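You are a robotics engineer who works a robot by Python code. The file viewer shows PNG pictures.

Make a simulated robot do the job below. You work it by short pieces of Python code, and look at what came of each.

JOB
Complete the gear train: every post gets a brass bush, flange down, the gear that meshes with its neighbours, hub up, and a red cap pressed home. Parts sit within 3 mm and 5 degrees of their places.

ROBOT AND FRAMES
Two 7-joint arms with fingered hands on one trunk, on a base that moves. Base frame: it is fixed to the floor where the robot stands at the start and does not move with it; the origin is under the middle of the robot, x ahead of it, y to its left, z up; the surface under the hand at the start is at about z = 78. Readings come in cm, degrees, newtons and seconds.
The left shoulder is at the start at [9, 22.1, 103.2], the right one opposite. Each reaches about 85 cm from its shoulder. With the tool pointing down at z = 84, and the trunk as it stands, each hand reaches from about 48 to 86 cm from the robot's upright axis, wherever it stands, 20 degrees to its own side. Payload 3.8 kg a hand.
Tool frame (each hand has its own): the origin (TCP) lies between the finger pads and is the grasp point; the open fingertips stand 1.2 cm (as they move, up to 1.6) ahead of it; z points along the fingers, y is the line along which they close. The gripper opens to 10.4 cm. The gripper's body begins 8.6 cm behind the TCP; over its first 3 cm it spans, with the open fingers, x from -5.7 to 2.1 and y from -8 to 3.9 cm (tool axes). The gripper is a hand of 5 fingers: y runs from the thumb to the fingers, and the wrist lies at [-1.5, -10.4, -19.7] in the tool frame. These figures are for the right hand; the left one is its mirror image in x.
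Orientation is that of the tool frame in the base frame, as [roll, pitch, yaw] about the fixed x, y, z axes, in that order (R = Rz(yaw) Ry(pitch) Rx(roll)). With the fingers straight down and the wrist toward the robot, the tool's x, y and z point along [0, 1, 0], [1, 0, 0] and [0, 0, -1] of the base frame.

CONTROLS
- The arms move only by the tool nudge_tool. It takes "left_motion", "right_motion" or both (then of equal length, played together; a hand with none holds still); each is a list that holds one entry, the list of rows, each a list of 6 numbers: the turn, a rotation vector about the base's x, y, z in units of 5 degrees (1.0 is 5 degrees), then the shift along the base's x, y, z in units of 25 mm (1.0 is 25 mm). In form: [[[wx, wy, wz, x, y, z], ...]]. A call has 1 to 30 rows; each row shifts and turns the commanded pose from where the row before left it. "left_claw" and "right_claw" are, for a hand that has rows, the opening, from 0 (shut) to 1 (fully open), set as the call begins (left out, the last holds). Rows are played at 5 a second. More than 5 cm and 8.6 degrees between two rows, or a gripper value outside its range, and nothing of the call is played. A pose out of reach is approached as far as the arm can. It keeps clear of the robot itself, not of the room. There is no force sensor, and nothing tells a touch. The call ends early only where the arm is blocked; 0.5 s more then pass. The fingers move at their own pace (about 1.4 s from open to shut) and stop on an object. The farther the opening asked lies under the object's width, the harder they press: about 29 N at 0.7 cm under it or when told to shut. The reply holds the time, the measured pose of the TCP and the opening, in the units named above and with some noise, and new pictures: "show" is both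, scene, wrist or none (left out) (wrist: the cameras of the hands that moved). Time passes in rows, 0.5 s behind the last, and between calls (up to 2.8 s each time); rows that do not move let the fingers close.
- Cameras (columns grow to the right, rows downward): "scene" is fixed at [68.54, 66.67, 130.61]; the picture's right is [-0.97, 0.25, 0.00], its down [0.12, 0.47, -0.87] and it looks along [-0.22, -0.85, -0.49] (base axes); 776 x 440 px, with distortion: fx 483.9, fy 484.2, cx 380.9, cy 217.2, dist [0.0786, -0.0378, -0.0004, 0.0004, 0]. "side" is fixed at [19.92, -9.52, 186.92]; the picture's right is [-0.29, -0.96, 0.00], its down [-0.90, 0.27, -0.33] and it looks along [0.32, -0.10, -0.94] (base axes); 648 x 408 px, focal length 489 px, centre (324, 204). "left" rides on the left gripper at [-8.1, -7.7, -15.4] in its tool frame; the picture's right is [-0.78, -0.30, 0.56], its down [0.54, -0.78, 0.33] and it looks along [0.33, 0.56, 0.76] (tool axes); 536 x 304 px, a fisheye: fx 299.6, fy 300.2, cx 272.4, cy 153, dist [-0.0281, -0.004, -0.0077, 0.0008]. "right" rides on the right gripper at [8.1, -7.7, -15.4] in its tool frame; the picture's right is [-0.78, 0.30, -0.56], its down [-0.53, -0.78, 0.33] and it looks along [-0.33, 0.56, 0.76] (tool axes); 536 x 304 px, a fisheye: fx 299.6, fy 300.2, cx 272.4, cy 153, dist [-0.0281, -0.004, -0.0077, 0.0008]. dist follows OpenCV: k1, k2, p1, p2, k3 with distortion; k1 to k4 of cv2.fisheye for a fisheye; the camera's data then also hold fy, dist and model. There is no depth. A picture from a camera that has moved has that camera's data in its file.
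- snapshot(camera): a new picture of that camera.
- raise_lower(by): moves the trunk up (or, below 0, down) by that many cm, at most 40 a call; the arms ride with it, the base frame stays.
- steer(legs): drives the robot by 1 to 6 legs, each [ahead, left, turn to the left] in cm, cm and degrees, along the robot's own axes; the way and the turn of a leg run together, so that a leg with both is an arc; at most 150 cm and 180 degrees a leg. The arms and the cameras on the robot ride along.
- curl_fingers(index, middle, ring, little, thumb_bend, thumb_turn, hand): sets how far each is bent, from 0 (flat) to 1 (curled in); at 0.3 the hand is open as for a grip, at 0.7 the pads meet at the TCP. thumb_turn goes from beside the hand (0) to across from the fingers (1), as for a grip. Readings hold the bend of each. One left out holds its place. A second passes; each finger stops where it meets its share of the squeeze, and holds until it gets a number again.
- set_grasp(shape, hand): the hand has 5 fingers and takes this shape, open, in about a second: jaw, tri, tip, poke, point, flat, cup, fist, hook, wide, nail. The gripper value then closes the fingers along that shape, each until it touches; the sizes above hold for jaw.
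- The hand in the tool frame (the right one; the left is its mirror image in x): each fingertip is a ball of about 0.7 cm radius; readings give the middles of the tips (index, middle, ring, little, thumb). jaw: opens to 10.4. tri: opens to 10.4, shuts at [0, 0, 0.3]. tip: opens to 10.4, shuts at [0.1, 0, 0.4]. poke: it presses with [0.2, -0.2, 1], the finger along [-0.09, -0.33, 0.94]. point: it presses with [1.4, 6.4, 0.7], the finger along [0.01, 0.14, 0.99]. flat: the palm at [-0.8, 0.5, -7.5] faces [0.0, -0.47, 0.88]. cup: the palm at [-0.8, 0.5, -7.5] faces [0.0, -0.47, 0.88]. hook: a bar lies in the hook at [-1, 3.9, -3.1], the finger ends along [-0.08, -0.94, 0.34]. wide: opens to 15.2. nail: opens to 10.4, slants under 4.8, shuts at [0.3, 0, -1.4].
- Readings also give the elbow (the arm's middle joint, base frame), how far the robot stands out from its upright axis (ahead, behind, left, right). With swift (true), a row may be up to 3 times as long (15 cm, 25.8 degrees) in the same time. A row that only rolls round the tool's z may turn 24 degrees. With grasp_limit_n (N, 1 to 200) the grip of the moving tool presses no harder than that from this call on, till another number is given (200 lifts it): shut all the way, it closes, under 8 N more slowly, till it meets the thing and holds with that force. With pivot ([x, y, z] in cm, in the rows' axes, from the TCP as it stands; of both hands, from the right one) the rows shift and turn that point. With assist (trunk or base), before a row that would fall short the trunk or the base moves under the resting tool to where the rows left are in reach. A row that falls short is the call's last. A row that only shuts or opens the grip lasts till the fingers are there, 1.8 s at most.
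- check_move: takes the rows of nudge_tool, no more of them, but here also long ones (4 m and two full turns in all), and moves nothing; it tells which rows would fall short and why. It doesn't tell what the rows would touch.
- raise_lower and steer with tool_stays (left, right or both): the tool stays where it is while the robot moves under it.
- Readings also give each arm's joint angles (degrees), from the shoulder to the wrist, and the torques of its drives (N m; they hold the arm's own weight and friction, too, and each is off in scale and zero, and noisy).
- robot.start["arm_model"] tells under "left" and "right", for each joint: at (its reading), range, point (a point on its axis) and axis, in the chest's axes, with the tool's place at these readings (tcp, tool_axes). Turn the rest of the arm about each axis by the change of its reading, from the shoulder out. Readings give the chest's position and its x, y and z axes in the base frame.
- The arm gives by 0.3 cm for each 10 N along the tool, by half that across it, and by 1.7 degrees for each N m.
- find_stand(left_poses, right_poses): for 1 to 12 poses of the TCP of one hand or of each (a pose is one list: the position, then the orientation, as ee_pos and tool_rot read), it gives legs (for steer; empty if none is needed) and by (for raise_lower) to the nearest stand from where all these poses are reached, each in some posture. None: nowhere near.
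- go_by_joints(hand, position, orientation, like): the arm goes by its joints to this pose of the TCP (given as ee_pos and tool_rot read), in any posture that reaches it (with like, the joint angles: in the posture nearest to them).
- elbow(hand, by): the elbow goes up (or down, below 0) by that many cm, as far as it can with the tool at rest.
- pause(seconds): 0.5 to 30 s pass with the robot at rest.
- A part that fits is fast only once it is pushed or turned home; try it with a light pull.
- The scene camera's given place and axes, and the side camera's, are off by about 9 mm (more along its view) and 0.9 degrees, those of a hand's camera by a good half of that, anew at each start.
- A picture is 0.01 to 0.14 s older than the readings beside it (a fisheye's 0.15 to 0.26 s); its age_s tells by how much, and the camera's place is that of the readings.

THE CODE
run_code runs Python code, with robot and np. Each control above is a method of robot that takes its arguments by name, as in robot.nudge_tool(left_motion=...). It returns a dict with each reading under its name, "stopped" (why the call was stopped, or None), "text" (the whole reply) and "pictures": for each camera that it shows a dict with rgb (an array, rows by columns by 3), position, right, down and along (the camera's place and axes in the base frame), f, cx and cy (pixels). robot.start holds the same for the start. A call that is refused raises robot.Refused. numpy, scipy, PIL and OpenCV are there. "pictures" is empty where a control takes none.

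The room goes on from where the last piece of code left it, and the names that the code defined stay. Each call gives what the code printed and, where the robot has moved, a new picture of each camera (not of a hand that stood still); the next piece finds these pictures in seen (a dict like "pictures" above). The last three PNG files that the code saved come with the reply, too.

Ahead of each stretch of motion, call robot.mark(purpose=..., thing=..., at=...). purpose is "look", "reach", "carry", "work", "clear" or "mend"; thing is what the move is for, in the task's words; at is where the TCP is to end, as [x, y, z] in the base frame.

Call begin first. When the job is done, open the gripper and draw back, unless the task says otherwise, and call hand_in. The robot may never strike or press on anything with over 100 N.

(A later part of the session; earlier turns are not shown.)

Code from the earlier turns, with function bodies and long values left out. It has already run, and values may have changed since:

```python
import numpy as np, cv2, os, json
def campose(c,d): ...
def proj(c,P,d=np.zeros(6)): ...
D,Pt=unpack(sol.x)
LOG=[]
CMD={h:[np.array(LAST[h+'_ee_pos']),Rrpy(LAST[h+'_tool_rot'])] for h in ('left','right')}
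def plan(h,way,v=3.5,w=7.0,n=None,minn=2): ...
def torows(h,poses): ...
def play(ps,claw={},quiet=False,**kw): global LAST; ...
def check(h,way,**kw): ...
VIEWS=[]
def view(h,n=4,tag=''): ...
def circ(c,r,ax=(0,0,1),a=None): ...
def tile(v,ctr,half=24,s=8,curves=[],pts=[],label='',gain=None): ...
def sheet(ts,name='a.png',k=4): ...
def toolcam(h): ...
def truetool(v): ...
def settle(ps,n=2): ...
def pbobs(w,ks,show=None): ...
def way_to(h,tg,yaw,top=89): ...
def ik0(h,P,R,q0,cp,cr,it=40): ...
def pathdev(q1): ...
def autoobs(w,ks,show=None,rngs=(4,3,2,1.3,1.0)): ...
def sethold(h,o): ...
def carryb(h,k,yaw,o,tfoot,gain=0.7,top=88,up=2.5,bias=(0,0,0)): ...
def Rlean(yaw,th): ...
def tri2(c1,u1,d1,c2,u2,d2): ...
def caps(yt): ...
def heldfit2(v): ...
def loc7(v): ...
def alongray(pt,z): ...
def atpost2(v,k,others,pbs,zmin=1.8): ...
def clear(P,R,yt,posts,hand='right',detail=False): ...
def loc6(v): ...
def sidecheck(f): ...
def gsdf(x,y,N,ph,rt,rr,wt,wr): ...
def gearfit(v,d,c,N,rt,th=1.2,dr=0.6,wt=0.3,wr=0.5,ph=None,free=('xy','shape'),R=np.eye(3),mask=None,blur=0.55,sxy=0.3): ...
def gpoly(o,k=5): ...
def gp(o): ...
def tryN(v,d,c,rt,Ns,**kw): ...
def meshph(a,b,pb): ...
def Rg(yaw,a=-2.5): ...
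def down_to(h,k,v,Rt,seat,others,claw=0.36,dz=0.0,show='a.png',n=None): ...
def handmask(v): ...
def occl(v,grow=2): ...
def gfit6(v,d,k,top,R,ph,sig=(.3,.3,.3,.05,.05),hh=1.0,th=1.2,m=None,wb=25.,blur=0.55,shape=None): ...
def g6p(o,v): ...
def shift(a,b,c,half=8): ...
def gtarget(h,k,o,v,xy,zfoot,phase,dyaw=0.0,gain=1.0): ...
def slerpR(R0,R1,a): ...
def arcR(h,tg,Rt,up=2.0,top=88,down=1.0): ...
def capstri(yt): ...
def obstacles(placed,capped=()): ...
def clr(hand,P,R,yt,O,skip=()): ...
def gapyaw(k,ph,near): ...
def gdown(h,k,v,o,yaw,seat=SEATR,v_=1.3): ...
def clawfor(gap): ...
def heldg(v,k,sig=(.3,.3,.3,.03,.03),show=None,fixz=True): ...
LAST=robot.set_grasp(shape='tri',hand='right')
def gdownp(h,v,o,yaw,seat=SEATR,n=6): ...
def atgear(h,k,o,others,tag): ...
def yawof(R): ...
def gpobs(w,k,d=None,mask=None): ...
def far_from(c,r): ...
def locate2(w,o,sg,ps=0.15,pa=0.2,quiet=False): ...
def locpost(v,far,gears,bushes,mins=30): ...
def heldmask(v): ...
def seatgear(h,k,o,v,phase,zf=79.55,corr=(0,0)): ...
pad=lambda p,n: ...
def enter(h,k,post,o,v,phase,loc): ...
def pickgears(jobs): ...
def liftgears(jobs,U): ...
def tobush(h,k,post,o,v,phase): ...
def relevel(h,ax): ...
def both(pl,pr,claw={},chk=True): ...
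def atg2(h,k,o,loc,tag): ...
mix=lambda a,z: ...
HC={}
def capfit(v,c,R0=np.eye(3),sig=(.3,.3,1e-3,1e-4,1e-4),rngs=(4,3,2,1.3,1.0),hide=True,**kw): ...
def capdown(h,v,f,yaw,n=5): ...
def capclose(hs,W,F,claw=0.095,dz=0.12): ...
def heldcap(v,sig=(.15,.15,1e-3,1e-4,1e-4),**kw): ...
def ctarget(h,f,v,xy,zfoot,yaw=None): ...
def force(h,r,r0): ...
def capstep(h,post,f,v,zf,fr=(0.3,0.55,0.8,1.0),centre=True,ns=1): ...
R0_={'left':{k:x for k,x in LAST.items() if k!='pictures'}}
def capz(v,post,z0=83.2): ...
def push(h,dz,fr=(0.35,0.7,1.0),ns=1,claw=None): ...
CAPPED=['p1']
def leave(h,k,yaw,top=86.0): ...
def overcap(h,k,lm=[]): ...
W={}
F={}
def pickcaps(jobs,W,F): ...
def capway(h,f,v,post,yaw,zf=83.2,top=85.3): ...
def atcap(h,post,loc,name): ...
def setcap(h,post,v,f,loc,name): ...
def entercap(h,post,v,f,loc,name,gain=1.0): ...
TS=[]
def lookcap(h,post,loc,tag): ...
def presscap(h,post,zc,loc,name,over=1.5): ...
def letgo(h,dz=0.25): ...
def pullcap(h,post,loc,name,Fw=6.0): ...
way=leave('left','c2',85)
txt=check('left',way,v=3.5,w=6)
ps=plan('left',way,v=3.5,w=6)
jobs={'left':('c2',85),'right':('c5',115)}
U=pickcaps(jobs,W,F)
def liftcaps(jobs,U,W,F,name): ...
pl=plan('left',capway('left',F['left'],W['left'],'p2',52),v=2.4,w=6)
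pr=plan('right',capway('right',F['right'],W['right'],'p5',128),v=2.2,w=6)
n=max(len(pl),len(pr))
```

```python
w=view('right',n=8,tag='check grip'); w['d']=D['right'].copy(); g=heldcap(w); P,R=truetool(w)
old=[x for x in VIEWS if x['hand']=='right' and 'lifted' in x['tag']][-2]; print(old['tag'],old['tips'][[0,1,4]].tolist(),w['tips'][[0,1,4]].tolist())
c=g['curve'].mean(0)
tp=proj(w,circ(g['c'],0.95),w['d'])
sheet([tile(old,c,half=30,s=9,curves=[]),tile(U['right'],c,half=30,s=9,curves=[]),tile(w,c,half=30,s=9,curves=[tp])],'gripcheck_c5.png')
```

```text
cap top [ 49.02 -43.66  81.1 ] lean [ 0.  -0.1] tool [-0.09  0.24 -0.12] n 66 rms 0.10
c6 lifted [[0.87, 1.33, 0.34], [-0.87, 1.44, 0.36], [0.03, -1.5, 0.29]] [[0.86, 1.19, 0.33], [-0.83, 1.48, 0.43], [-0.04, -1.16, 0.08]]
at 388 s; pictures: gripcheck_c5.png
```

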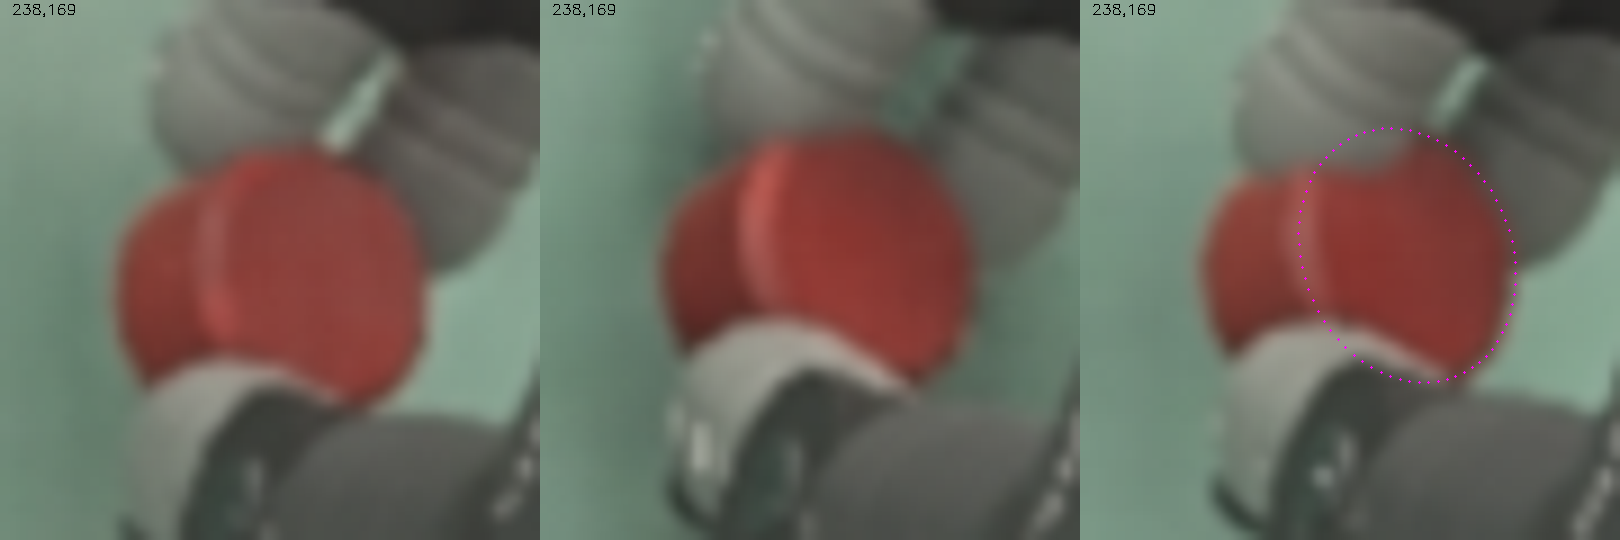

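```python
for x in VIEWS:
    if any(x['tag'].startswith(s) for s in ('at c','held c')) or 'lifted' in x['tag'] and x['tag'][0]=='c':
        r_=[r for r,c in LOG if r['time']==x['time']][0]; hh=x['hand']
        print(hh,x['tag'],x['time'],'cmd',x['cmd'][0][2].round(2),'ee',np.round(x['ee'][0][2],2),'true',truetool(x)[0][2].round(2),x['tips'][[0,1,4]].round(2).tolist(),r_[hh+'_finger_gap'],r_[hh+'_bend'],r_[hh+'_joint torques'])
```

```text
left at c3 328.1 cmd 79.15 ee 79.2 true 79.4 [[-0.94, 2.1, 0.32], [0.84, 2.21, 0.44], [0.03, -2.29, 0.29]] 2.92 [0.58, 0.58, 0.95, 0.96, 0.59, 1.0] [13.17, 0.54, 8.2, 2.47, -0.17, 0.33, -0.09]
left c3 lifted 331.0 cmd 80.83 ee 80.75 true 80.92 [[-0.94, 1.1, 0.33], [0.85, 1.32, 0.33], [-0.03, -1.62, 0.35]] 1.29 [0.67, 0.66, 1.0, 1.0, 0.64, 1.0] [14.59, -0.36, 9.38, 2.51, -0.29, 0.53, -0.07]
left at c4 344.5 cmd 79.13 ee 79.14 true 79.46 [[-0.95, 2.29, 0.41], [0.78, 2.22, 0.38], [0.0, -2.32, 0.32]] 3.19 [0.58, 0.58, 0.95, 0.96, 0.58, 1.0] [16.61, -2.21, 6.62, 2.44, -0.05, 0.2, -0.08]
right at c6 344.5 cmd 79.28 ee 79.14 true 79.31 [[0.88, 2.26, 0.45], [-0.87, 2.34, 0.39], [0.06, -2.41, 0.29]] 3.12 [0.57, 0.58, 0.95, 0.96, 0.58, 1.0] [11.73, 1.01, 9.02, -1.16, 0.2, 0.39, 0.02]
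left held c4 345.8 cmd 79.01 ee 79.17 true 79.22 [[-0.92, 1.5, 0.23], [1.04, 1.49, 0.33], [-0.13, -1.01, 0.15]] 1.63 [0.64, 0.65, 1.0, 1.0, 0.65, 1.0] [16.19, -1.44, 6.44, 2.77, -0.04, 0.21, -0.05]
right held c6 345.8 cmd 79.16 ee 79.19 true 79.21 [[0.87, 1.22, 0.36], [-0.95, 1.29, 0.3], [0.01, -1.26, 0.17]] 1.29 [0.66, 0.66, 0.98, 1.0, 0.65, 1.0] [10.85, 0.59, 9.1, -1.27, 0.22, 0.47, -0.02]
left c4 lifted 347.1 cmd 80.81 ee 80.76 true 81.02 [[-0.87, 1.38, 0.27], [0.87, 1.5, 0.32], [0.06, -1.12, 0.21]] 1.59 [0.65, 0.65, 1.0, 1.0, 0.65, 1.0] [18.12, -1.97, 8.02, 2.8, -0.2, 0.57, -0.05]
right c6 lifted 347.1 cmd 80.96 ee 80.84 true 80.89 [[0.87, 1.33, 0.34], [-0.87, 1.44, 0.36], [0.03, -1.5, 0.29]] 1.29 [0.66, 0.65, 1.0, 1.0, 0.65, 1.0] [12.7, 0.1, 10.74, -1.33, 0.22, 0.72, -0.06]
left at c2 385.2 cmd 79.03 ee 79.18 true 79.28 [[-0.86, 2.33, 0.37], [0.96, 2.32, 0.34], [0.03, -2.34, 0.26]] 3.13 [0.58, 0.58, 0.95, 0.96, 0.59, 1.0] [15.91, -0.39, 4.92, 2.42, -0.11, 0.11, -0.1]
right at c5 385.2 cmd 79.46 ee 79.46 true 79.41 [[0.88, 2.21, 0.38], [-0.92, 2.15, 0.29], [0.04, -2.46, 0.3]] 3.25 [0.59, 0.59, 0.95, 0.96, 0.57, 1.0] [16.46, 1.12, 10.51, -0.77, 0.07, 0.77, 0.02]
left held c2 386.5 cmd 78.91 ee 79.23 true 79.28 [[-0.86, 1.6, 0.35], [0.91, 1.41, 0.3], [-0.07, -1.1, 0.27]] 1.58 [0.64, 0.65, 0.99, 1.0, 0.64, 1.0] [15.64, 0.31, 5.33, 2.74, -0.2, 0.24, -0.07]
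right held c5 386.5 cmd 79.34 ee 79.3 true 79.28 [[0.84, 1.38, 0.42], [-0.98, 1.38, 0.27], [0.09, -1.24, 0.11]] 1.57 [0.65, 0.65, 0.98, 0.99, 0.63, 1.0] [16.01, 1.64, 10.61, -1.15, 0.11, 0.82, 0.0]
left c2 lifted 388.2 cmd 80.71 ee 80.72 true 80.9 [[-0.95, 1.41, 0.24], [0.91, 1.41, 0.3], [-0.03, -1.18, 0.21]] 1.58 [0.64, 0.65, 1.0, 1.0, 0.64, 1.0] [18.16, -0.4, 6.29, 3.07, -0.19, 0.59, -0.03]
right c5 lifted 388.2 cmd 81.14 ee 81.06 true 80.97 [[0.86, 1.19, 0.33], [-0.83, 1.48, 0.43], [-0.04, -1.16, 0.08]] 1.51 [0.68, 0.64, 1.0, 1.0, 0.64, 1.0] [15.85, 1.11, 10.44, -0.94, 0.12, 0.83, 0.02]
at 388 s; pictures: none, as the robot has not moved
```

```python
h='right'; robot.mark(purpose='mend',thing='red cap',at=[48.8,-43.7,79.15])
p,R=CMD[h]
r=play({h:settle([(np.r_[p[:2],z],R) for z in (80.7,80.0,79.55,79.36)],1)})
r=play({h:[(np.r_[p[:2],79.3],R)]*2},{h:0.24})
w=view(h,tag='at c5 again'); w['d']=W[h]['d']=U[h]['d']; g=capfit(w,np.r_[49.05,-43.6,79.35]); W[h],F[h]=w,g
sheet([tile(w,g['curve'].mean(0),half=45,s=6,curves=[g['curve']])],'c5_again.png'); print(r['right_bend'])
```

```text
t=389.5 right pos [48.73, -43.67, 79.33] rot [179.8, 0.0, 115.4] err [-0.01  0.11 -0.03] gap 1.52 q [98.2, 62.0, -85.6, 87.4, 93.5, -50.2, -11.9]
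   tips [0.86, 1.19, 0.33] [-0.83, 1.48, 0.43] [-0.04, -1.16, 0.08] tq [16.19, 2.11, 10.53, -0.81, 0.08, 0.81, -0.01] chest [-4.77, -6.82, 104.18]
t=391.0 right pos [48.84, -43.59, 79.17] rot [179.8, 0.0, 115.4] err [ 0.1   0.19 -0.13] gap 2.38 q [98.1, 62.0, -85.7, 87.5, 93.3, -50.0, -11.7]
   tips [0.93, 1.98, 0.38] [-0.79, 1.85, 0.38] [-0.13, -2.0, 0.29] tq [16.07, 1.38, 10.62, -0.84, 0.1, 0.76, 0.01] chest [-4.77, -6.82, 104.18]
cap top [ 49.07 -43.44  79.35] lean [0. 0.] tool [-0.08  0.25 -0.11] n 98 rms 0.15
[0.61, 0.61, 0.98, 0.99, 0.61, 1.0]
at 391 s; pictures: scene, right, side, c5_again.png
```

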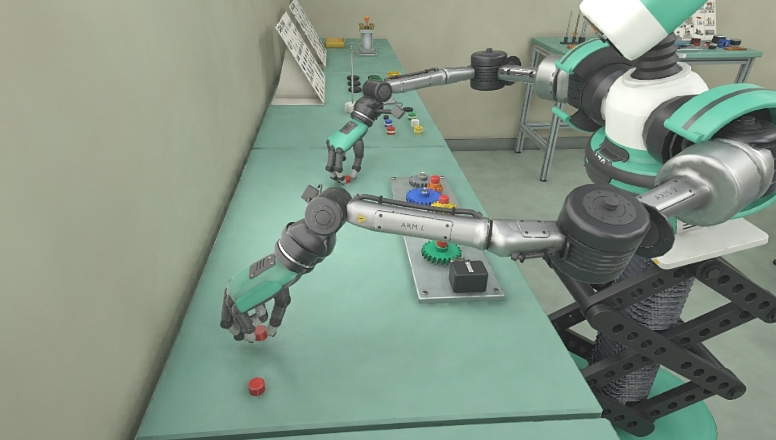

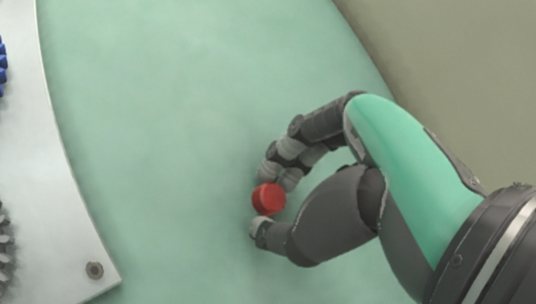

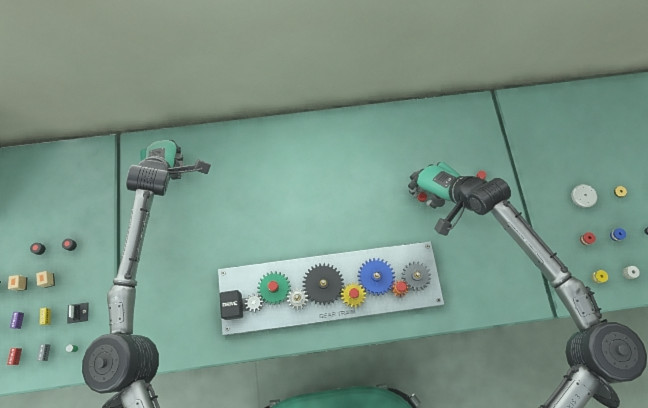

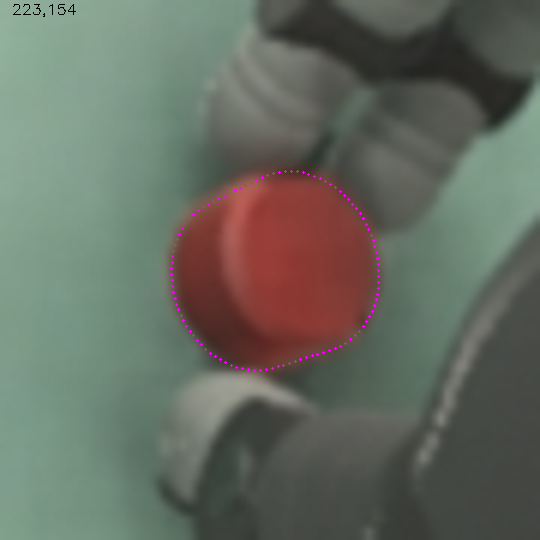

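```python
rb={k:x for k,x in LAST.items() if k!='pictures'}
p,R=CMD[h]; c=R@[-0.04,0.12,0]
r=play({h:[(np.r_[p[:2]+c[:2],79.08],R)]*4},{h:0.095},grasp_limit_n=200); print(force(h,r,rb).round(1),r['right_bend'])
U[h]=view(h,tag='held c5'); U[h]['d']=W[h]['d']; F[h]=capfit(U[h],F[h]['c']); t,Rb=F[h]['tool']
sheet([tile(U[h],F[h]['curve'].mean(0),half=30,s=9,curves=[F[h]['curve']])],'c5_held2.png')
```

```text
t=392.3 right pos [49.04, -43.67, 79.2] rot [179.5, 0.0, 115.3] err [0.18 0.09 0.12] gap 1.17 q [98.0, 61.7, -85.6, 87.0, 93.4, -49.8, -12.0]
   tips [0.88, 1.21, 0.45] [-0.95, 1.12, 0.36] [-0.02, -1.38, 0.14] tq [13.62, 1.78, 8.96, -0.78, 0.09, 0.46, -0.01] chest [-4.8, -6.81, 104.18]
[-0.  -0.3  3.8] [0.66, 0.66, 0.99, 1.0, 0.64, 1.0]
cap top [ 49.04 -43.45  79.35] lean [-0. -0.] tool [-0.05  0.03 -0.3 ] n 80 rms 0.10
at 392 s; pictures: scene, right, side, c5_held2.png
```

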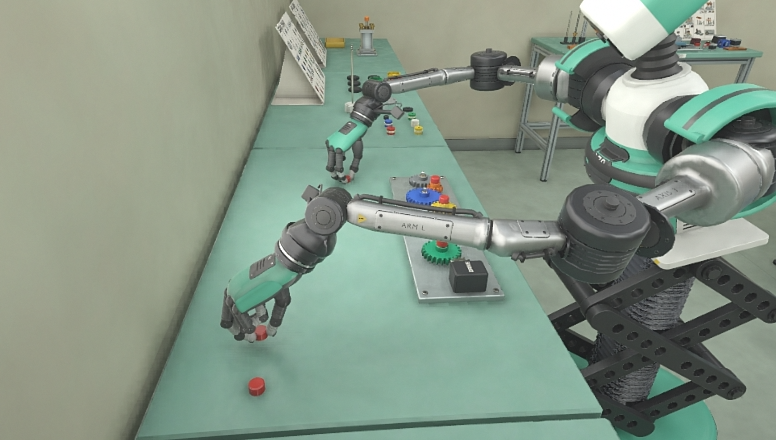

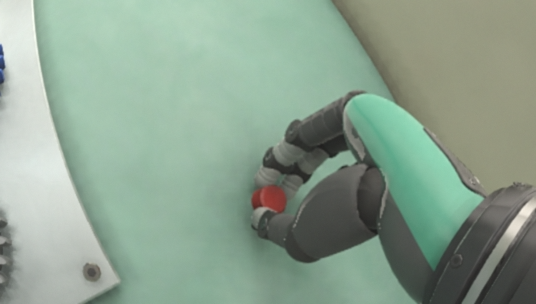

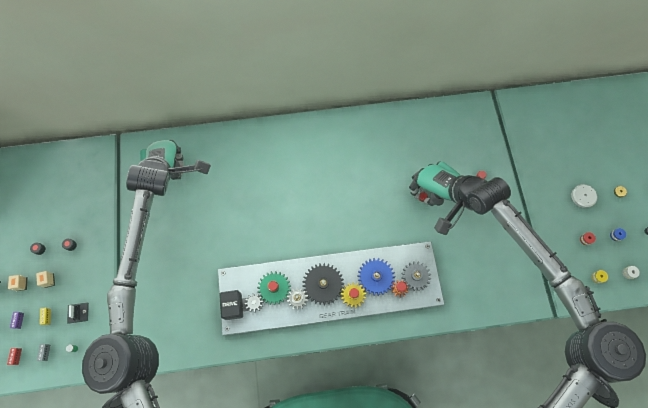

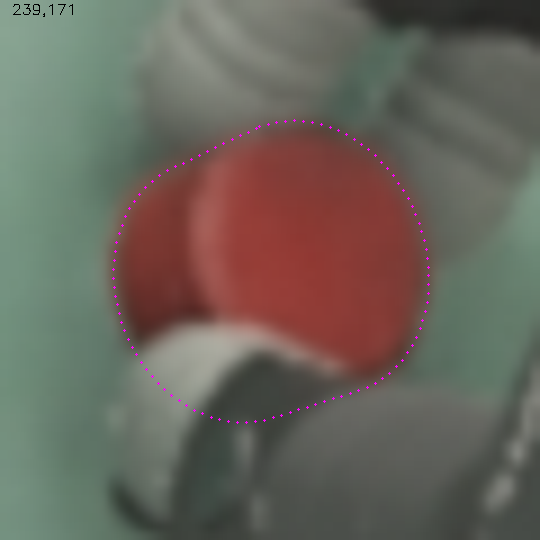

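```python
zt=-0.15; pc,_=campose(toolcam(h),D[h]); HC[h]=(pc+(t-pc)*(zt-pc[2])/(t[2]-pc[2]),Rb); Pt['c5']=F[h]['c']
robot.mark(purpose='carry',thing='red caps',at=[34.3,-26.8,84.3])
liftcaps({'right':('c5',115)},U,W,F,'lift_c5b.png'); print(LAST['right_bend'],LAST['left_bend'])
vl=view('left',tag='cap waiting'); vl['d']=D['left'].copy(); fl=heldcap(vl); W['left'],F['left']=vl,fl; HC['left']=fl['tool']
sheet([tile(W[k],F[k]['curve'].mean(0),half=30,s=9,curves=[F[k]['curve']]) for k in ('left','right')],'lift_c5c.png')
```

```text
t=393.7 right pos [49.03, -43.6, 80.85] rot [179.7, 0.0, 115.4] err [ 0.17  0.16 -0.03] gap 1.34 q [99.2, 61.9, -84.6, 87.4, 93.6, -52.0, -11.6]
   tips [0.88, 1.21, 0.45] [-0.84, 1.28, 0.37] [-0.02, -1.47, 0.24] tq [15.85, 0.77, 10.71, -0.97, 0.11, 0.82, 0.0] chest [-4.77, -6.82, 104.18]
cap top [ 48.96 -43.71  80.93] lean [0.2 0.1] tool [-0.1   0.03 -0.15] n 82 rms 0.10
right moved [ 0.03 -0.09 -0.  ]
cap top [ 48.96 -43.7   80.93] lean [0.7 1.3] tool [-0.1   0.04 -0.15] n 82 rms 0.10
[0.66, 0.66, 1.0, 1.0, 0.64, 1.0] [0.65, 0.66, 1.0, 1.0, 0.65, 1.0]
cap top [72.11  9.53 80.94] lean [ 0.4 -0.1] tool [-0.02  0.19 -0.05] n 90 rms 0.17
at 394 s; pictures: scene, right, side, lift_c5b.png, lift_c5c.png
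```

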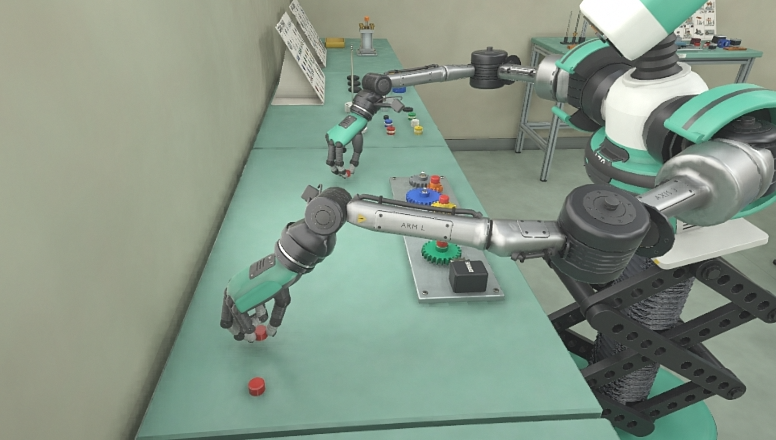

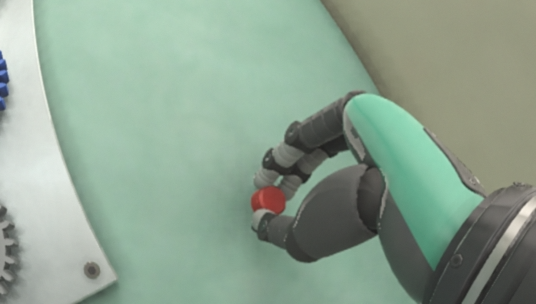

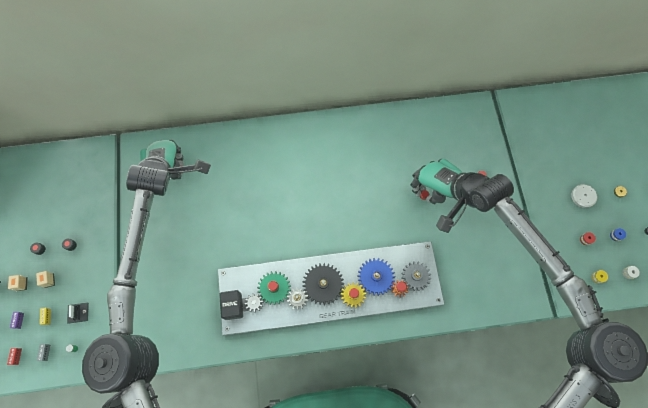

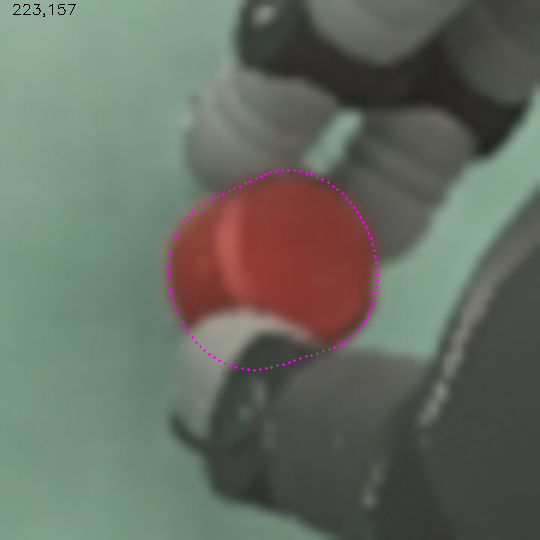

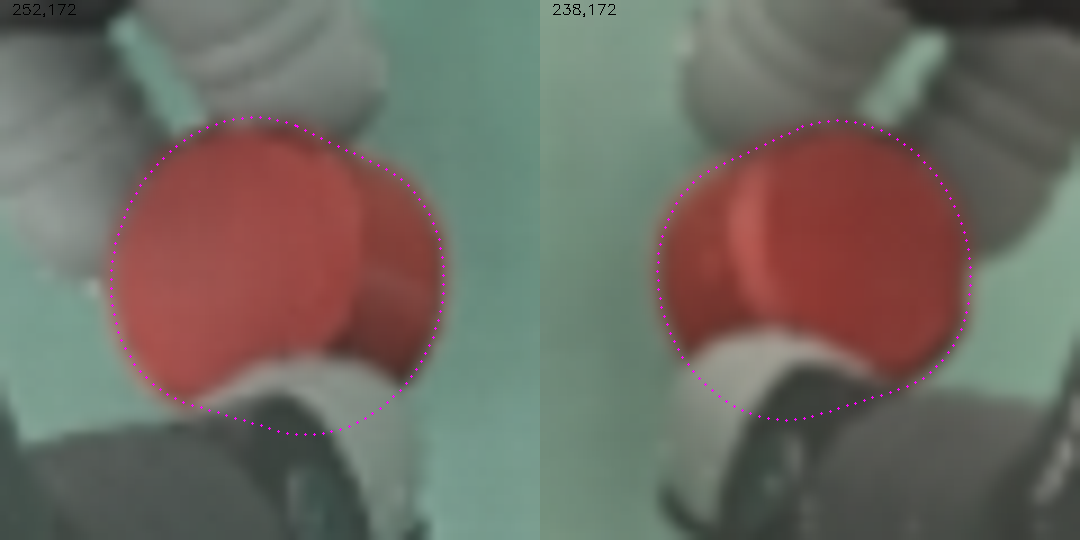

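```python
pl=plan('left',capway('left',F['left'],W['left'],'p2',52),v=2.4,w=6); pr=plan('right',capway('right',F['right'],W['right'],'p5',128),v=2.0,w=6)
r=both(pl,pr)
LOC={'left':([],['p1','p2','p3','p4'],[]),'right':([],['p3','p4','p5','p6'],[])}
W['left'],F['left']=atcap('left','p2',LOC['left'],'cap2_a.png')
W['right'],F['right']=atcap('right','p5',LOC['right'],'cap5_a.png')
```

```text
t=398.4 left pos [34.38, -8.56, 84.2] rot [180.0, -0.3, 52.1] err [-0.25 -0.01 -0.01] gap 1.53 q [93.0, 49.9, -74.7, 135.9, 56.5, -78.5, 56.2]
   tips [-0.78, 1.51, 0.33] [0.85, 1.4, 0.32] [-0.02, -1.25, 0.2] tq [10.22, -1.14, 7.46, 1.38, -0.59, 0.35, 0.08] chest [-4.62, -6.87, 104.03]
t=398.4 right pos [34.41, -26.92, 84.35] rot [179.5, 0.0, 127.9] err [ 0.2  -0.1  -0.03] gap 1.32 q [103.1, 71.2, -84.2, 130.0, 81.9, -56.1, 14.3]
   tips [0.88, 1.21, 0.45] [-0.97, 1.28, 0.29] [-0.06, -1.58, 0.27] tq [11.36, 0.33, 9.15, -1.38, -0.1, 0.82, 0.01] chest [-4.62, -6.87, 104.03]
view shift [-0.03  0.01 -0.04] [-0.01  0.03 -0.04] {'G1': [0.1, -0.1], 'G2': [0.1, 0.1], 'G3': [-0.2, 0.0], 'G4': [0.0, -0.0]}
p1 N 23 c [38.57 -4.61 80.8 ] ph 9.7 rt 3.64 rr 3.05 wt 0.27 wr 0.40 cost 7.04 n 1087
p2 N 14 c [34.85 -8.81 80.8 ] ph 11.9 rt 2.29 rr 1.70 wt 0.27 wr 0.40 cost 6.70 n 1696
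p3 N 29 c [ 36.26 -15.14  80.8 ] ph 4.8 rt 4.54 rr 3.95 wt 0.27 wr 0.40 cost 5.96 n 4419
p4 N 17 c [ 32.04 -20.64  80.8 ] ph 5.3 rt 2.74 rr 2.15 wt 0.27 wr 0.40 cost 7.29 n 2862
cap top [34.58 -8.84 84.38] lean [ 0.2 -0.2] tool [-0.04  0.21 -0.05] n 90 rms 0.21
moved [-0.02  0.02  0.  ] off [-0.25 -0.03  1.62]
cap top [34.56 -8.83 84.38] lean [-0.8  0.4] tool [-0.05  0.2  -0.05] n 90 rms 0.19
view shift [ 0.02 -0.01 -0.02] [ 0.01 -0.03 -0.02] {'G3': [-0.1, -0.1], 'G4': [0.1, -0.1], 'G5': [-0.3, 0.6], 'G6': [0.2, -0.2]}
p3 N 29 c [ 36.27 -15.13  80.8 ] ph 4.7 rt 4.54 rr 3.95 wt 0.27 wr 0.40 cost 6.44 n 3824
p4 N 17 c [ 32.02 -20.65  80.8 ] ph 5.3 rt 2.74 rr 2.15 wt 0.27 wr 0.40 cost 7.30 n 3235
p5 N 26 c [ 34.36 -26.73  80.8 ] ph 1.8 rt 4.09 rr 3.50 wt 0.27 wr 0.40 cost 6.67 n 3196
p6 N 11 c [ 30.37 -30.76  80.8 ] ph 31.6 rt 1.84 rr 1.25 wt 0.27 wr 0.40 cost 6.57 n 1092
cap top [ 34.47 -26.86  84.41] lean [-0.1  0.1] tool [-0.13  0.02 -0.15] n 76 rms 0.10
moved [-0.03 -0.01 -0.  ] off [ 0.14 -0.1   1.66]
cap top [ 34.46 -26.84  84.41] lean [-0.3  2. ] tool [-0.11  0.03 -0.15] n 77 rms 0.09
at 398 s; pictures: scene, right, left, side, cap2_a.png, cap5_a.png
```

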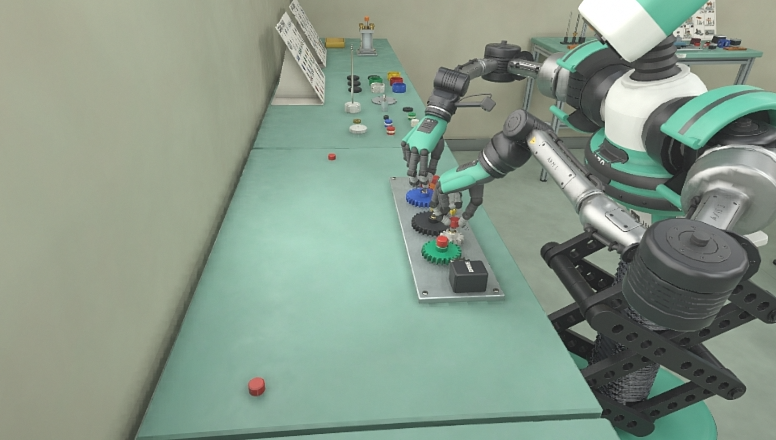

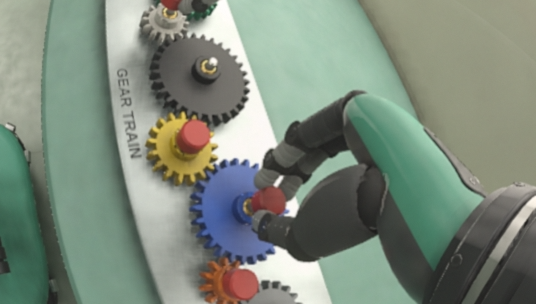

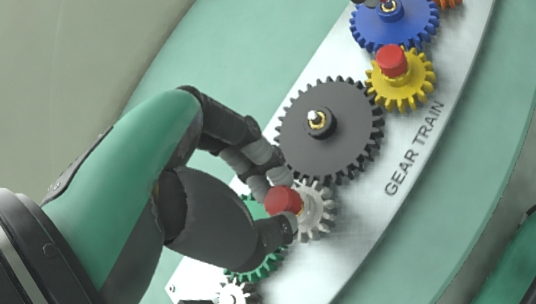

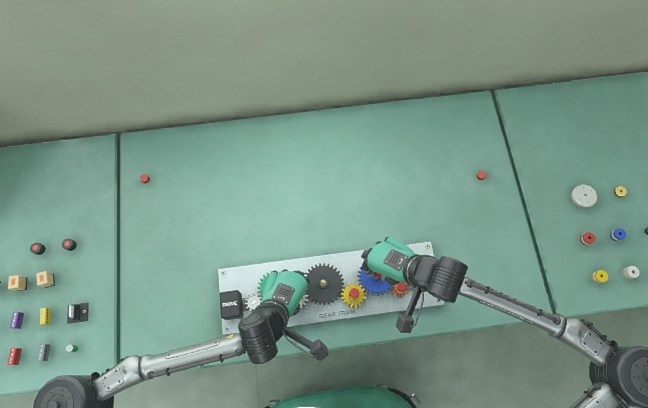

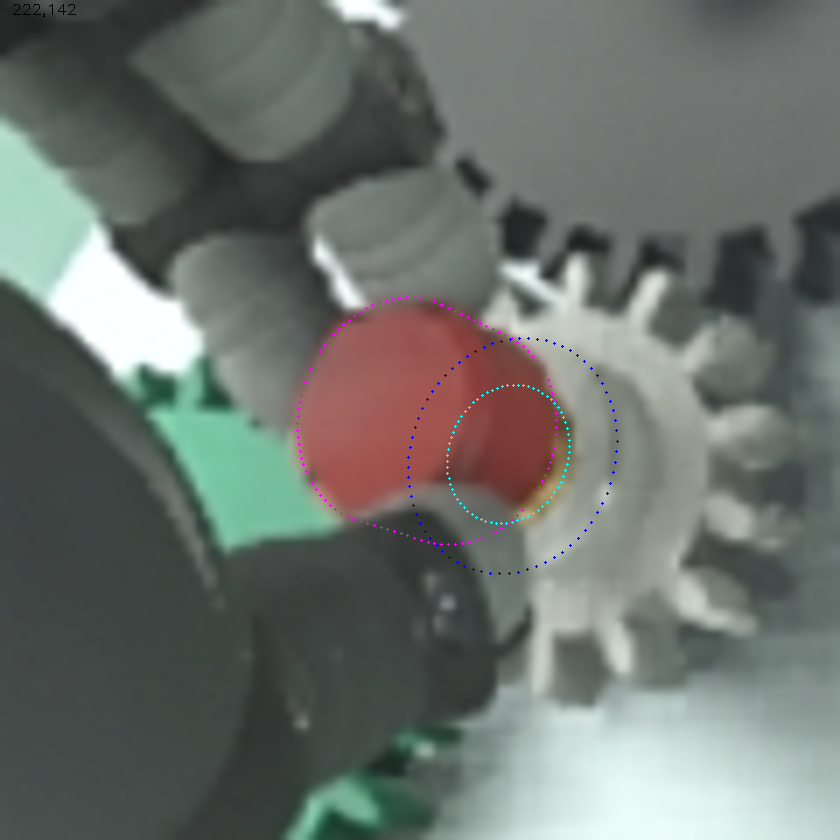

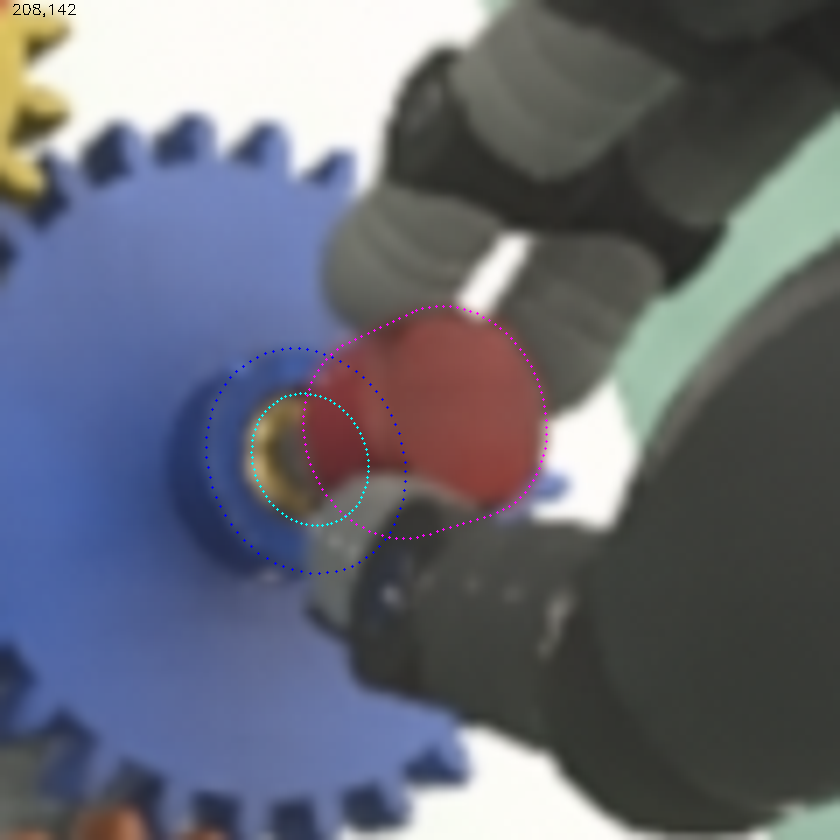

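```python
def pullcap(h,post,loc,name,Fw=6.0):
    F0=force(h,LAST,R0_[h]); dz=float(np.clip((F0[2]+Fw)/{'left':17,'right':21}[h],0.08,0.5)); lat=np.clip(F0[:2]/30,-0.1,0.1); p,R=CMD[h]
    r=play({h:settle([(p+np.r_[lat,dz]*a,R) for a in (0.6,1.0)],1)}); Fq=force(h,r,R0_[h]); print('F',Fq.round(1)); g=lookcap(h,post,loc,'pulled'); sheet(TS,name)
    ok=Fq[2]<-4 and Fq[2]<-2*np.linalg.norm(Fq[:2]) and abs(g['c'][2]-83.2)<0.1; print('HOLDS' if ok else 'CHECK PULL',round(dz,2),Fq.round(1),g['c'][2].round(2)); return ok
import io,contextlib
_lp=locpost
def locpost(v,*a,**k):
    b=io.StringIO()
    with contextlib.redirect_stdout(b): G=_lp(v,*a,**k)
    print(b.getvalue().split('\n')[0]); return G
def docap(h,post,name,gain=1.0,over=1.55):
    loc=LOC[h]; robot.mark(purpose='carry',thing='red cap',at=[*Pt[post][:2].round(1),83.4])
    zc=entercap(h,post,W[h],F[h],loc,name,gain=gain)
    if not zc: return False
    Fe=presscap(h,post,zc,loc,name,over=over)
    if Fe is False: return False
    return pullcap(h,post,loc,name)
ok=docap('left','p2','cap2_b.png')
```

```text
shift [ 0.25  0.02 -0.8 ]
t=400.1 left pos [34.71, -8.67, 83.33] rot [-179.9, -0.2, 52.1] err [-0.17 -0.14 -0.08] gap 1.58 q [91.9, 50.1, -75.5, 135.3, 55.1, -77.5, 55.8]
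   tips [-0.78, 1.51, 0.33] [1.07, 1.28, 0.18] [-0.02, -1.25, 0.2] tq [11.04, 0.14, 7.93, 1.4, -0.92, 0.13, -0.05] chest [-4.64, -6.87, 104.03]
F [-0.5 -2.  -1.9]
view shift [ 0.04  0.01 -0.05] [ 0.    0.04 -0.07] {'G1': [0.3, -0.0], 'G2': [-0.2, 0.1], 'G3': [0.0, -0.0], 'G4': [-0.1, -0.1]}
cap on p2 [34.82 -8.82 83.59] tool [-0.15  0.1  -0.19] n 90 0.2
t=401.5 left pos [34.81, -8.67, 82.45] rot [178.9, -0.4, 52.1] err [-0.07 -0.14  0.97] gap 1.67 q [90.3, 50.6, -76.2, 135.7, 52.2, -76.2, 56.1]
   tips [-0.8, 1.3, 0.26] [1.01, 1.06, 0.0] [0.11, -1.37, 0.21] tq [3.62, 1.27, -1.53, 0.4, 1.07, -1.32, -0.21] chest [-4.9, -6.77, 104.02]
F [ 0.2 -1.6 21.3]
view shift [ 0.08 -0.11 -0.13] [-0.02 -0.02 -0.04] {'G1': [-0.1, 0.2], 'G2': [0.2, -0.6], 'G3': [-0.0, 0.2], 'G4': [-0.1, 0.0]}
cap on p2 [34.82 -8.82 83.26] tool [-0.1   0.08 -0.66] n 94 0.12
t=403.0 left pos [34.73, -8.49, 82.69] rot [179.9, -0.2, 52.2] err [-0.15  0.04 -0.12] gap 1.43 q [90.8, 50.3, -75.6, 135.5, 53.8, -77.2, 55.8]
   tips [-0.99, 1.45, 0.21] [0.9, 1.09, 0.22] [0.1, -1.22, 0.12] tq [11.22, -2.12, 8.33, 2.08, -0.47, 1.02, 0.05] chest [-4.64, -6.86, 104.02]
F [ 1.3  1.8 -2.6]
view shift [ 0.02  0.   -0.11] [-0.01  0.02  0.08] {'G1': [-0.0, -0.0], 'G2': [0.0, -0.1], 'G3': [-0.0, 0.1], 'G4': [0.1, 0.1]}
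cap on p2 [34.83 -8.84 83.28] tool [-0.29  0.13 -0.52] n 94 0.19
press 21.3 eased -2.6 83.26 83.28
t=403.7 left pos [34.69, -8.43, 82.8] rot [-179.9, -0.3, 52.1] err [-0.24  0.03 -0.21] gap 1.5 q [90.8, 50.5, -75.5, 135.6, 54.2, -77.2, 55.6]
   tips [-0.97, 1.58, 0.26] [0.9, 1.09, 0.22] [0.1, -1.22, 0.12] tq [12.97, -0.7, 10.72, 2.15, -1.18, 1.09, 0.09] chest [-4.61, -6.9, 104.01]
F [ 0.3  0.1 -8.6]
view shift [ 0.05  0.   -0.05] [-0.03 -0.03 -0.02] {'G1': [-0.1, -0.0], 'G2': [0.2, 0.0], 'G3': [0.1, 0.1], 'G4': [-0.2, -0.0]}
cap on p2 [34.82 -8.81 83.27] tool [-0.25  0.23 -0.37] n 95 0.2
HOLDS 0.2 [ 0.3  0.1 -8.6] 83.27
at 404 s; pictures: scene, left, side
```

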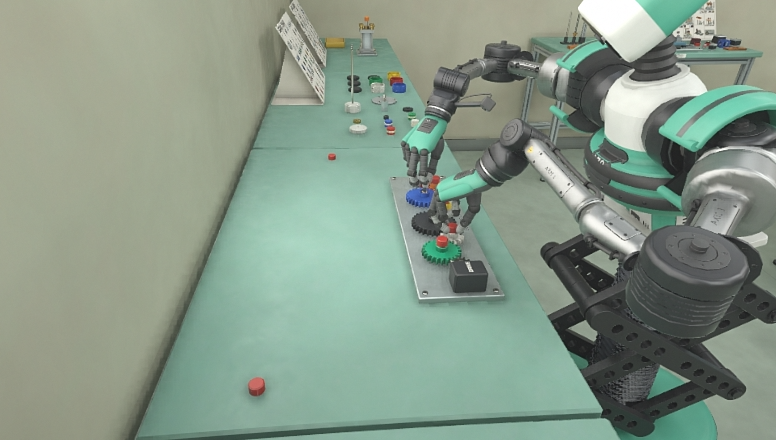

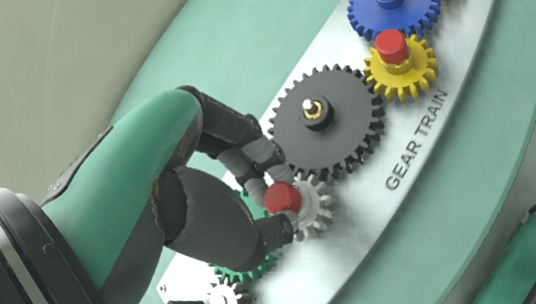

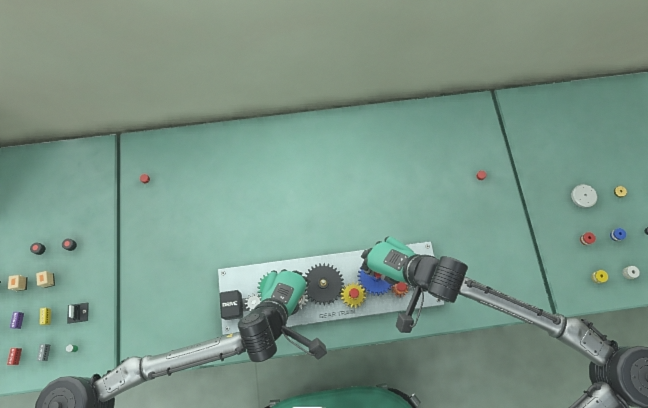

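```python
r=letgo('left',0.25); CAPPED.append('p2'); print(r['left_finger_gap'],force('left',r,R0_['left']).round(1))
g=lookcap('left','p2',LOC['left'],'free')
W['right'],F['right']=atcap('right','p5',LOC['right'],'cap5_b.png'); print(LAST['right_ee_pos'],CMD['right'][0])
```

```text
1.87 [ 1.5 -0.8 -2.6]
view shift [0.   0.   0.01] [-0.01  0.01 -0.09] {'G1': [0.1, 0.1], 'G2': [-0.1, 0.0], 'G3': [-0.0, -0.1], 'G4': [-0.0, -0.0]}
cap on p2 [34.82 -8.82 83.23] tool [-0.24  0.11 -0.37] n 102 0.2
view shift [ 0.02 -0.01 -0.  ] [ 0.   -0.02 -0.02] {'G3': [-0.1, -0.0], 'G4': [0.1, -0.2], 'G5': [-0.2, 0.5], 'G6': [0.2, -0.1]}
cap top [ 34.45 -26.83  84.43] lean [-0.1  0.1] tool [-0.11  0.03 -0.15] n 77 rms 0.11
moved [-0. -0. -0.] off [ 0.13 -0.07  1.67]
cap top [ 34.44 -26.83  84.43] lean [-0.7  0.1] tool [-0.1   0.02 -0.15] n 77 rms 0.11
[34.28, -26.83, 84.18] [ 34.21 -26.82  84.38]
at 405 s; pictures: scene, left, side, cap5_b.png
```

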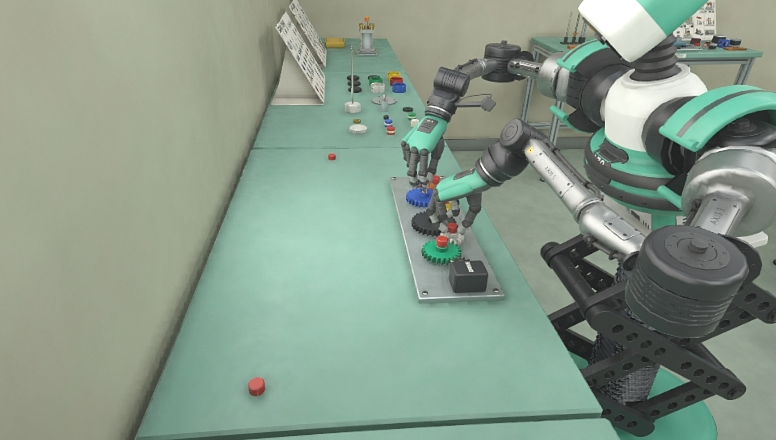

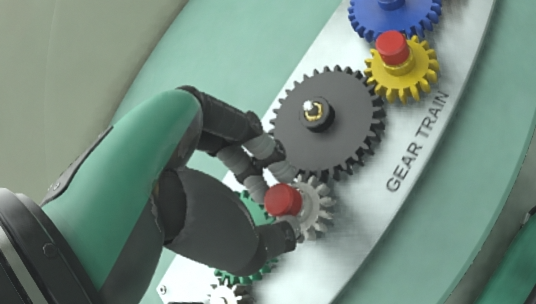

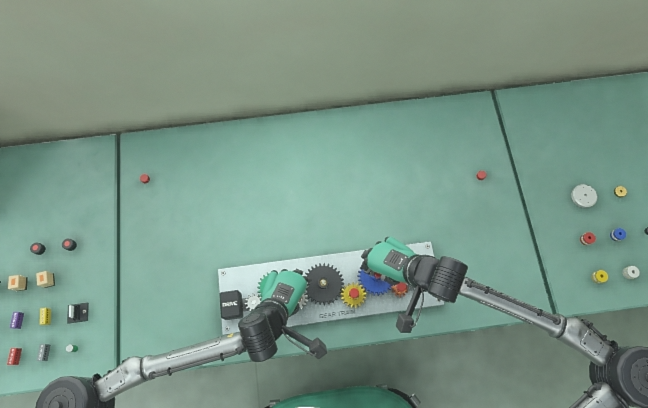

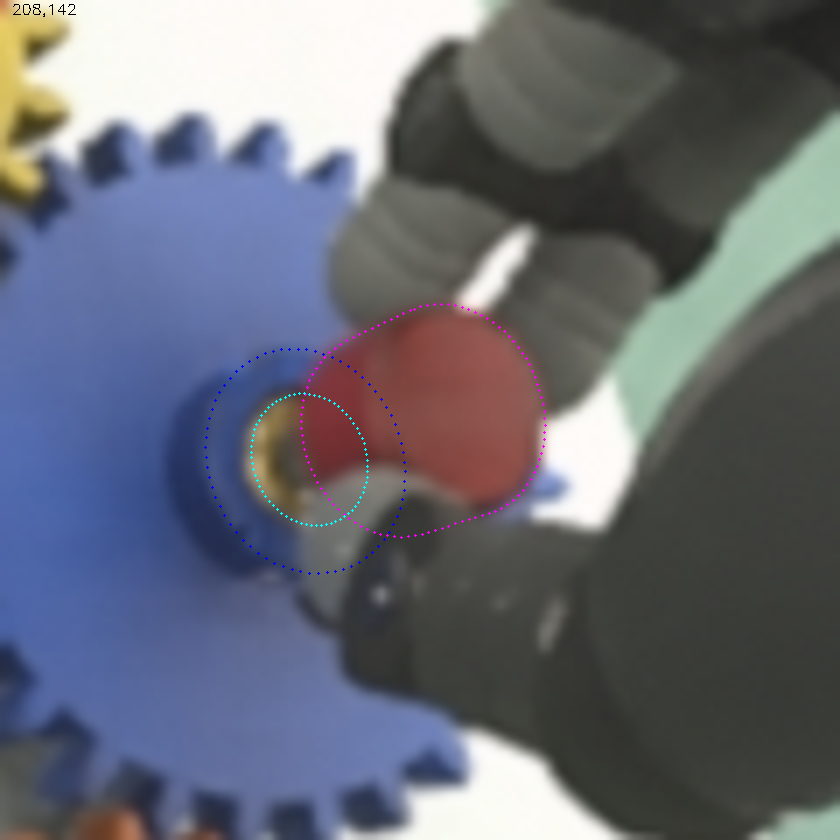

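```python
ok=docap('right','p5','cap5_c.png',gain=1.0,over=1.45)
```

```text
shift [-0.13  0.08 -0.85]
t=406.1 right pos [34.14, -26.71, 83.42] rot [179.5, 0.0, 127.9] err [ 0.06  0.04 -0.11] gap 1.38 q [102.1, 71.2, -84.7, 130.5, 80.4, -55.2, 14.9]
   tips [0.85, 1.1, 0.38] [-0.95, 1.32, 0.34] [-0.06, -1.49, 0.17] tq [11.02, 0.91, 9.29, -0.81, 0.02, 0.76, 0.07] chest [-4.64, -6.91, 104.02]
F [ 1.5  0.4 -1.1]
view shift [0.12 0.01 0.08] [ 0.05  0.02 -0.07] {'G3': [-0.2, 0.0], 'G4': [0.1, -0.2], 'G5': [-0.0, 0.3], 'G6': [0.1, -0.1]}
cap on p5 [ 34.32 -26.74  83.57] tool [-0.12 -0.01 -0.15] n 81 0.11
t=407.7 right pos [34.4, -26.62, 82.61] rot [179.0, 0.5, 128.0] err [0.32 0.13 0.88] gap 1.4 q [102.4, 71.3, -87.2, 130.2, 78.7, -53.0, 14.9]
   tips [0.85, 1.01, 0.35] [-0.87, 1.07, 0.16] [0.02, -1.62, 0.4] tq [2.66, 1.58, 0.3, -1.73, -0.18, -1.09, -0.22] chest [-4.85, -6.76, 104.06]
F [-2.5 -0.9 23.5]
view shift [-0.01  0.02  0.04] [ 0.06 -0.07 -0.06] {'G3': [-0.1, -0.1], 'G4': [0.0, -0.1], 'G5': [-0.4, 0.3], 'G6': [0.4, -0.1]}
cap on p5 [ 34.32 -26.75  83.15] tool [-0.1  -0.15 -0.55] n 83 0.11
t=409.2 right pos [34.23, -26.65, 82.91] rot [179.6, 0.1, 128.0] err [ 0.15  0.1  -0.05] gap 1.38 q [102.6, 71.3, -86.7, 130.3, 79.7, -54.0, 14.8]
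   tips [0.85, 1.07, 0.38] [-1.01, 1.19, 0.26] [0.1, -1.53, 0.33] tq [10.67, 1.05, 8.83, -1.66, -0.26, 0.35, -0.06] chest [-4.7, -6.78, 104.06]
F [0.8 2.1 0.5]
view shift [ 0.02 -0.04  0.07] [ 0.02 -0.01 -0.04] {'G3': [-0.1, -0.1], 'G4': [0.1, -0.1], 'G5': [-0.3, 0.1], 'G6': [0.2, 0.0]}
cap on p5 [ 34.32 -26.76  83.15] tool [-0.11 -0.03 -0.35] n 83 0.24
press 23.5 eased 0.5 83.15 83.15
t=410.3 right pos [34.27, -26.7, 82.9] rot [179.6, 0.1, 127.9] err [ 0.16 -0.02 -0.37] gap 1.25 q [102.7, 71.3, -86.5, 130.3, 79.9, -54.2, 14.9]
   tips [0.88, 1.1, 0.27] [-0.87, 1.21, 0.39] [0.1, -1.53, 0.33] tq [14.31, 1.29, 12.26, -1.01, -0.18, 1.03, 0.04] chest [-4.65, -6.82, 104.05]
F [ 3.   3.  -9.8]
view shift [-0.01 -0.06 -0.01] [-0.01 -0.02  0.02] {'G3': [-0.2, -0.1], 'G4': [0.4, -0.0], 'G5': [-0.2, 0.3], 'G6': [0.0, -0.1]}
cap on p5 [ 34.32 -26.76  83.16] tool [-0.13  0.   -0.23] n 83 0.2
HOLDS 0.31 [ 3.   3.  -9.8] 83.16
at 410 s; pictures: scene, right, left, side
```

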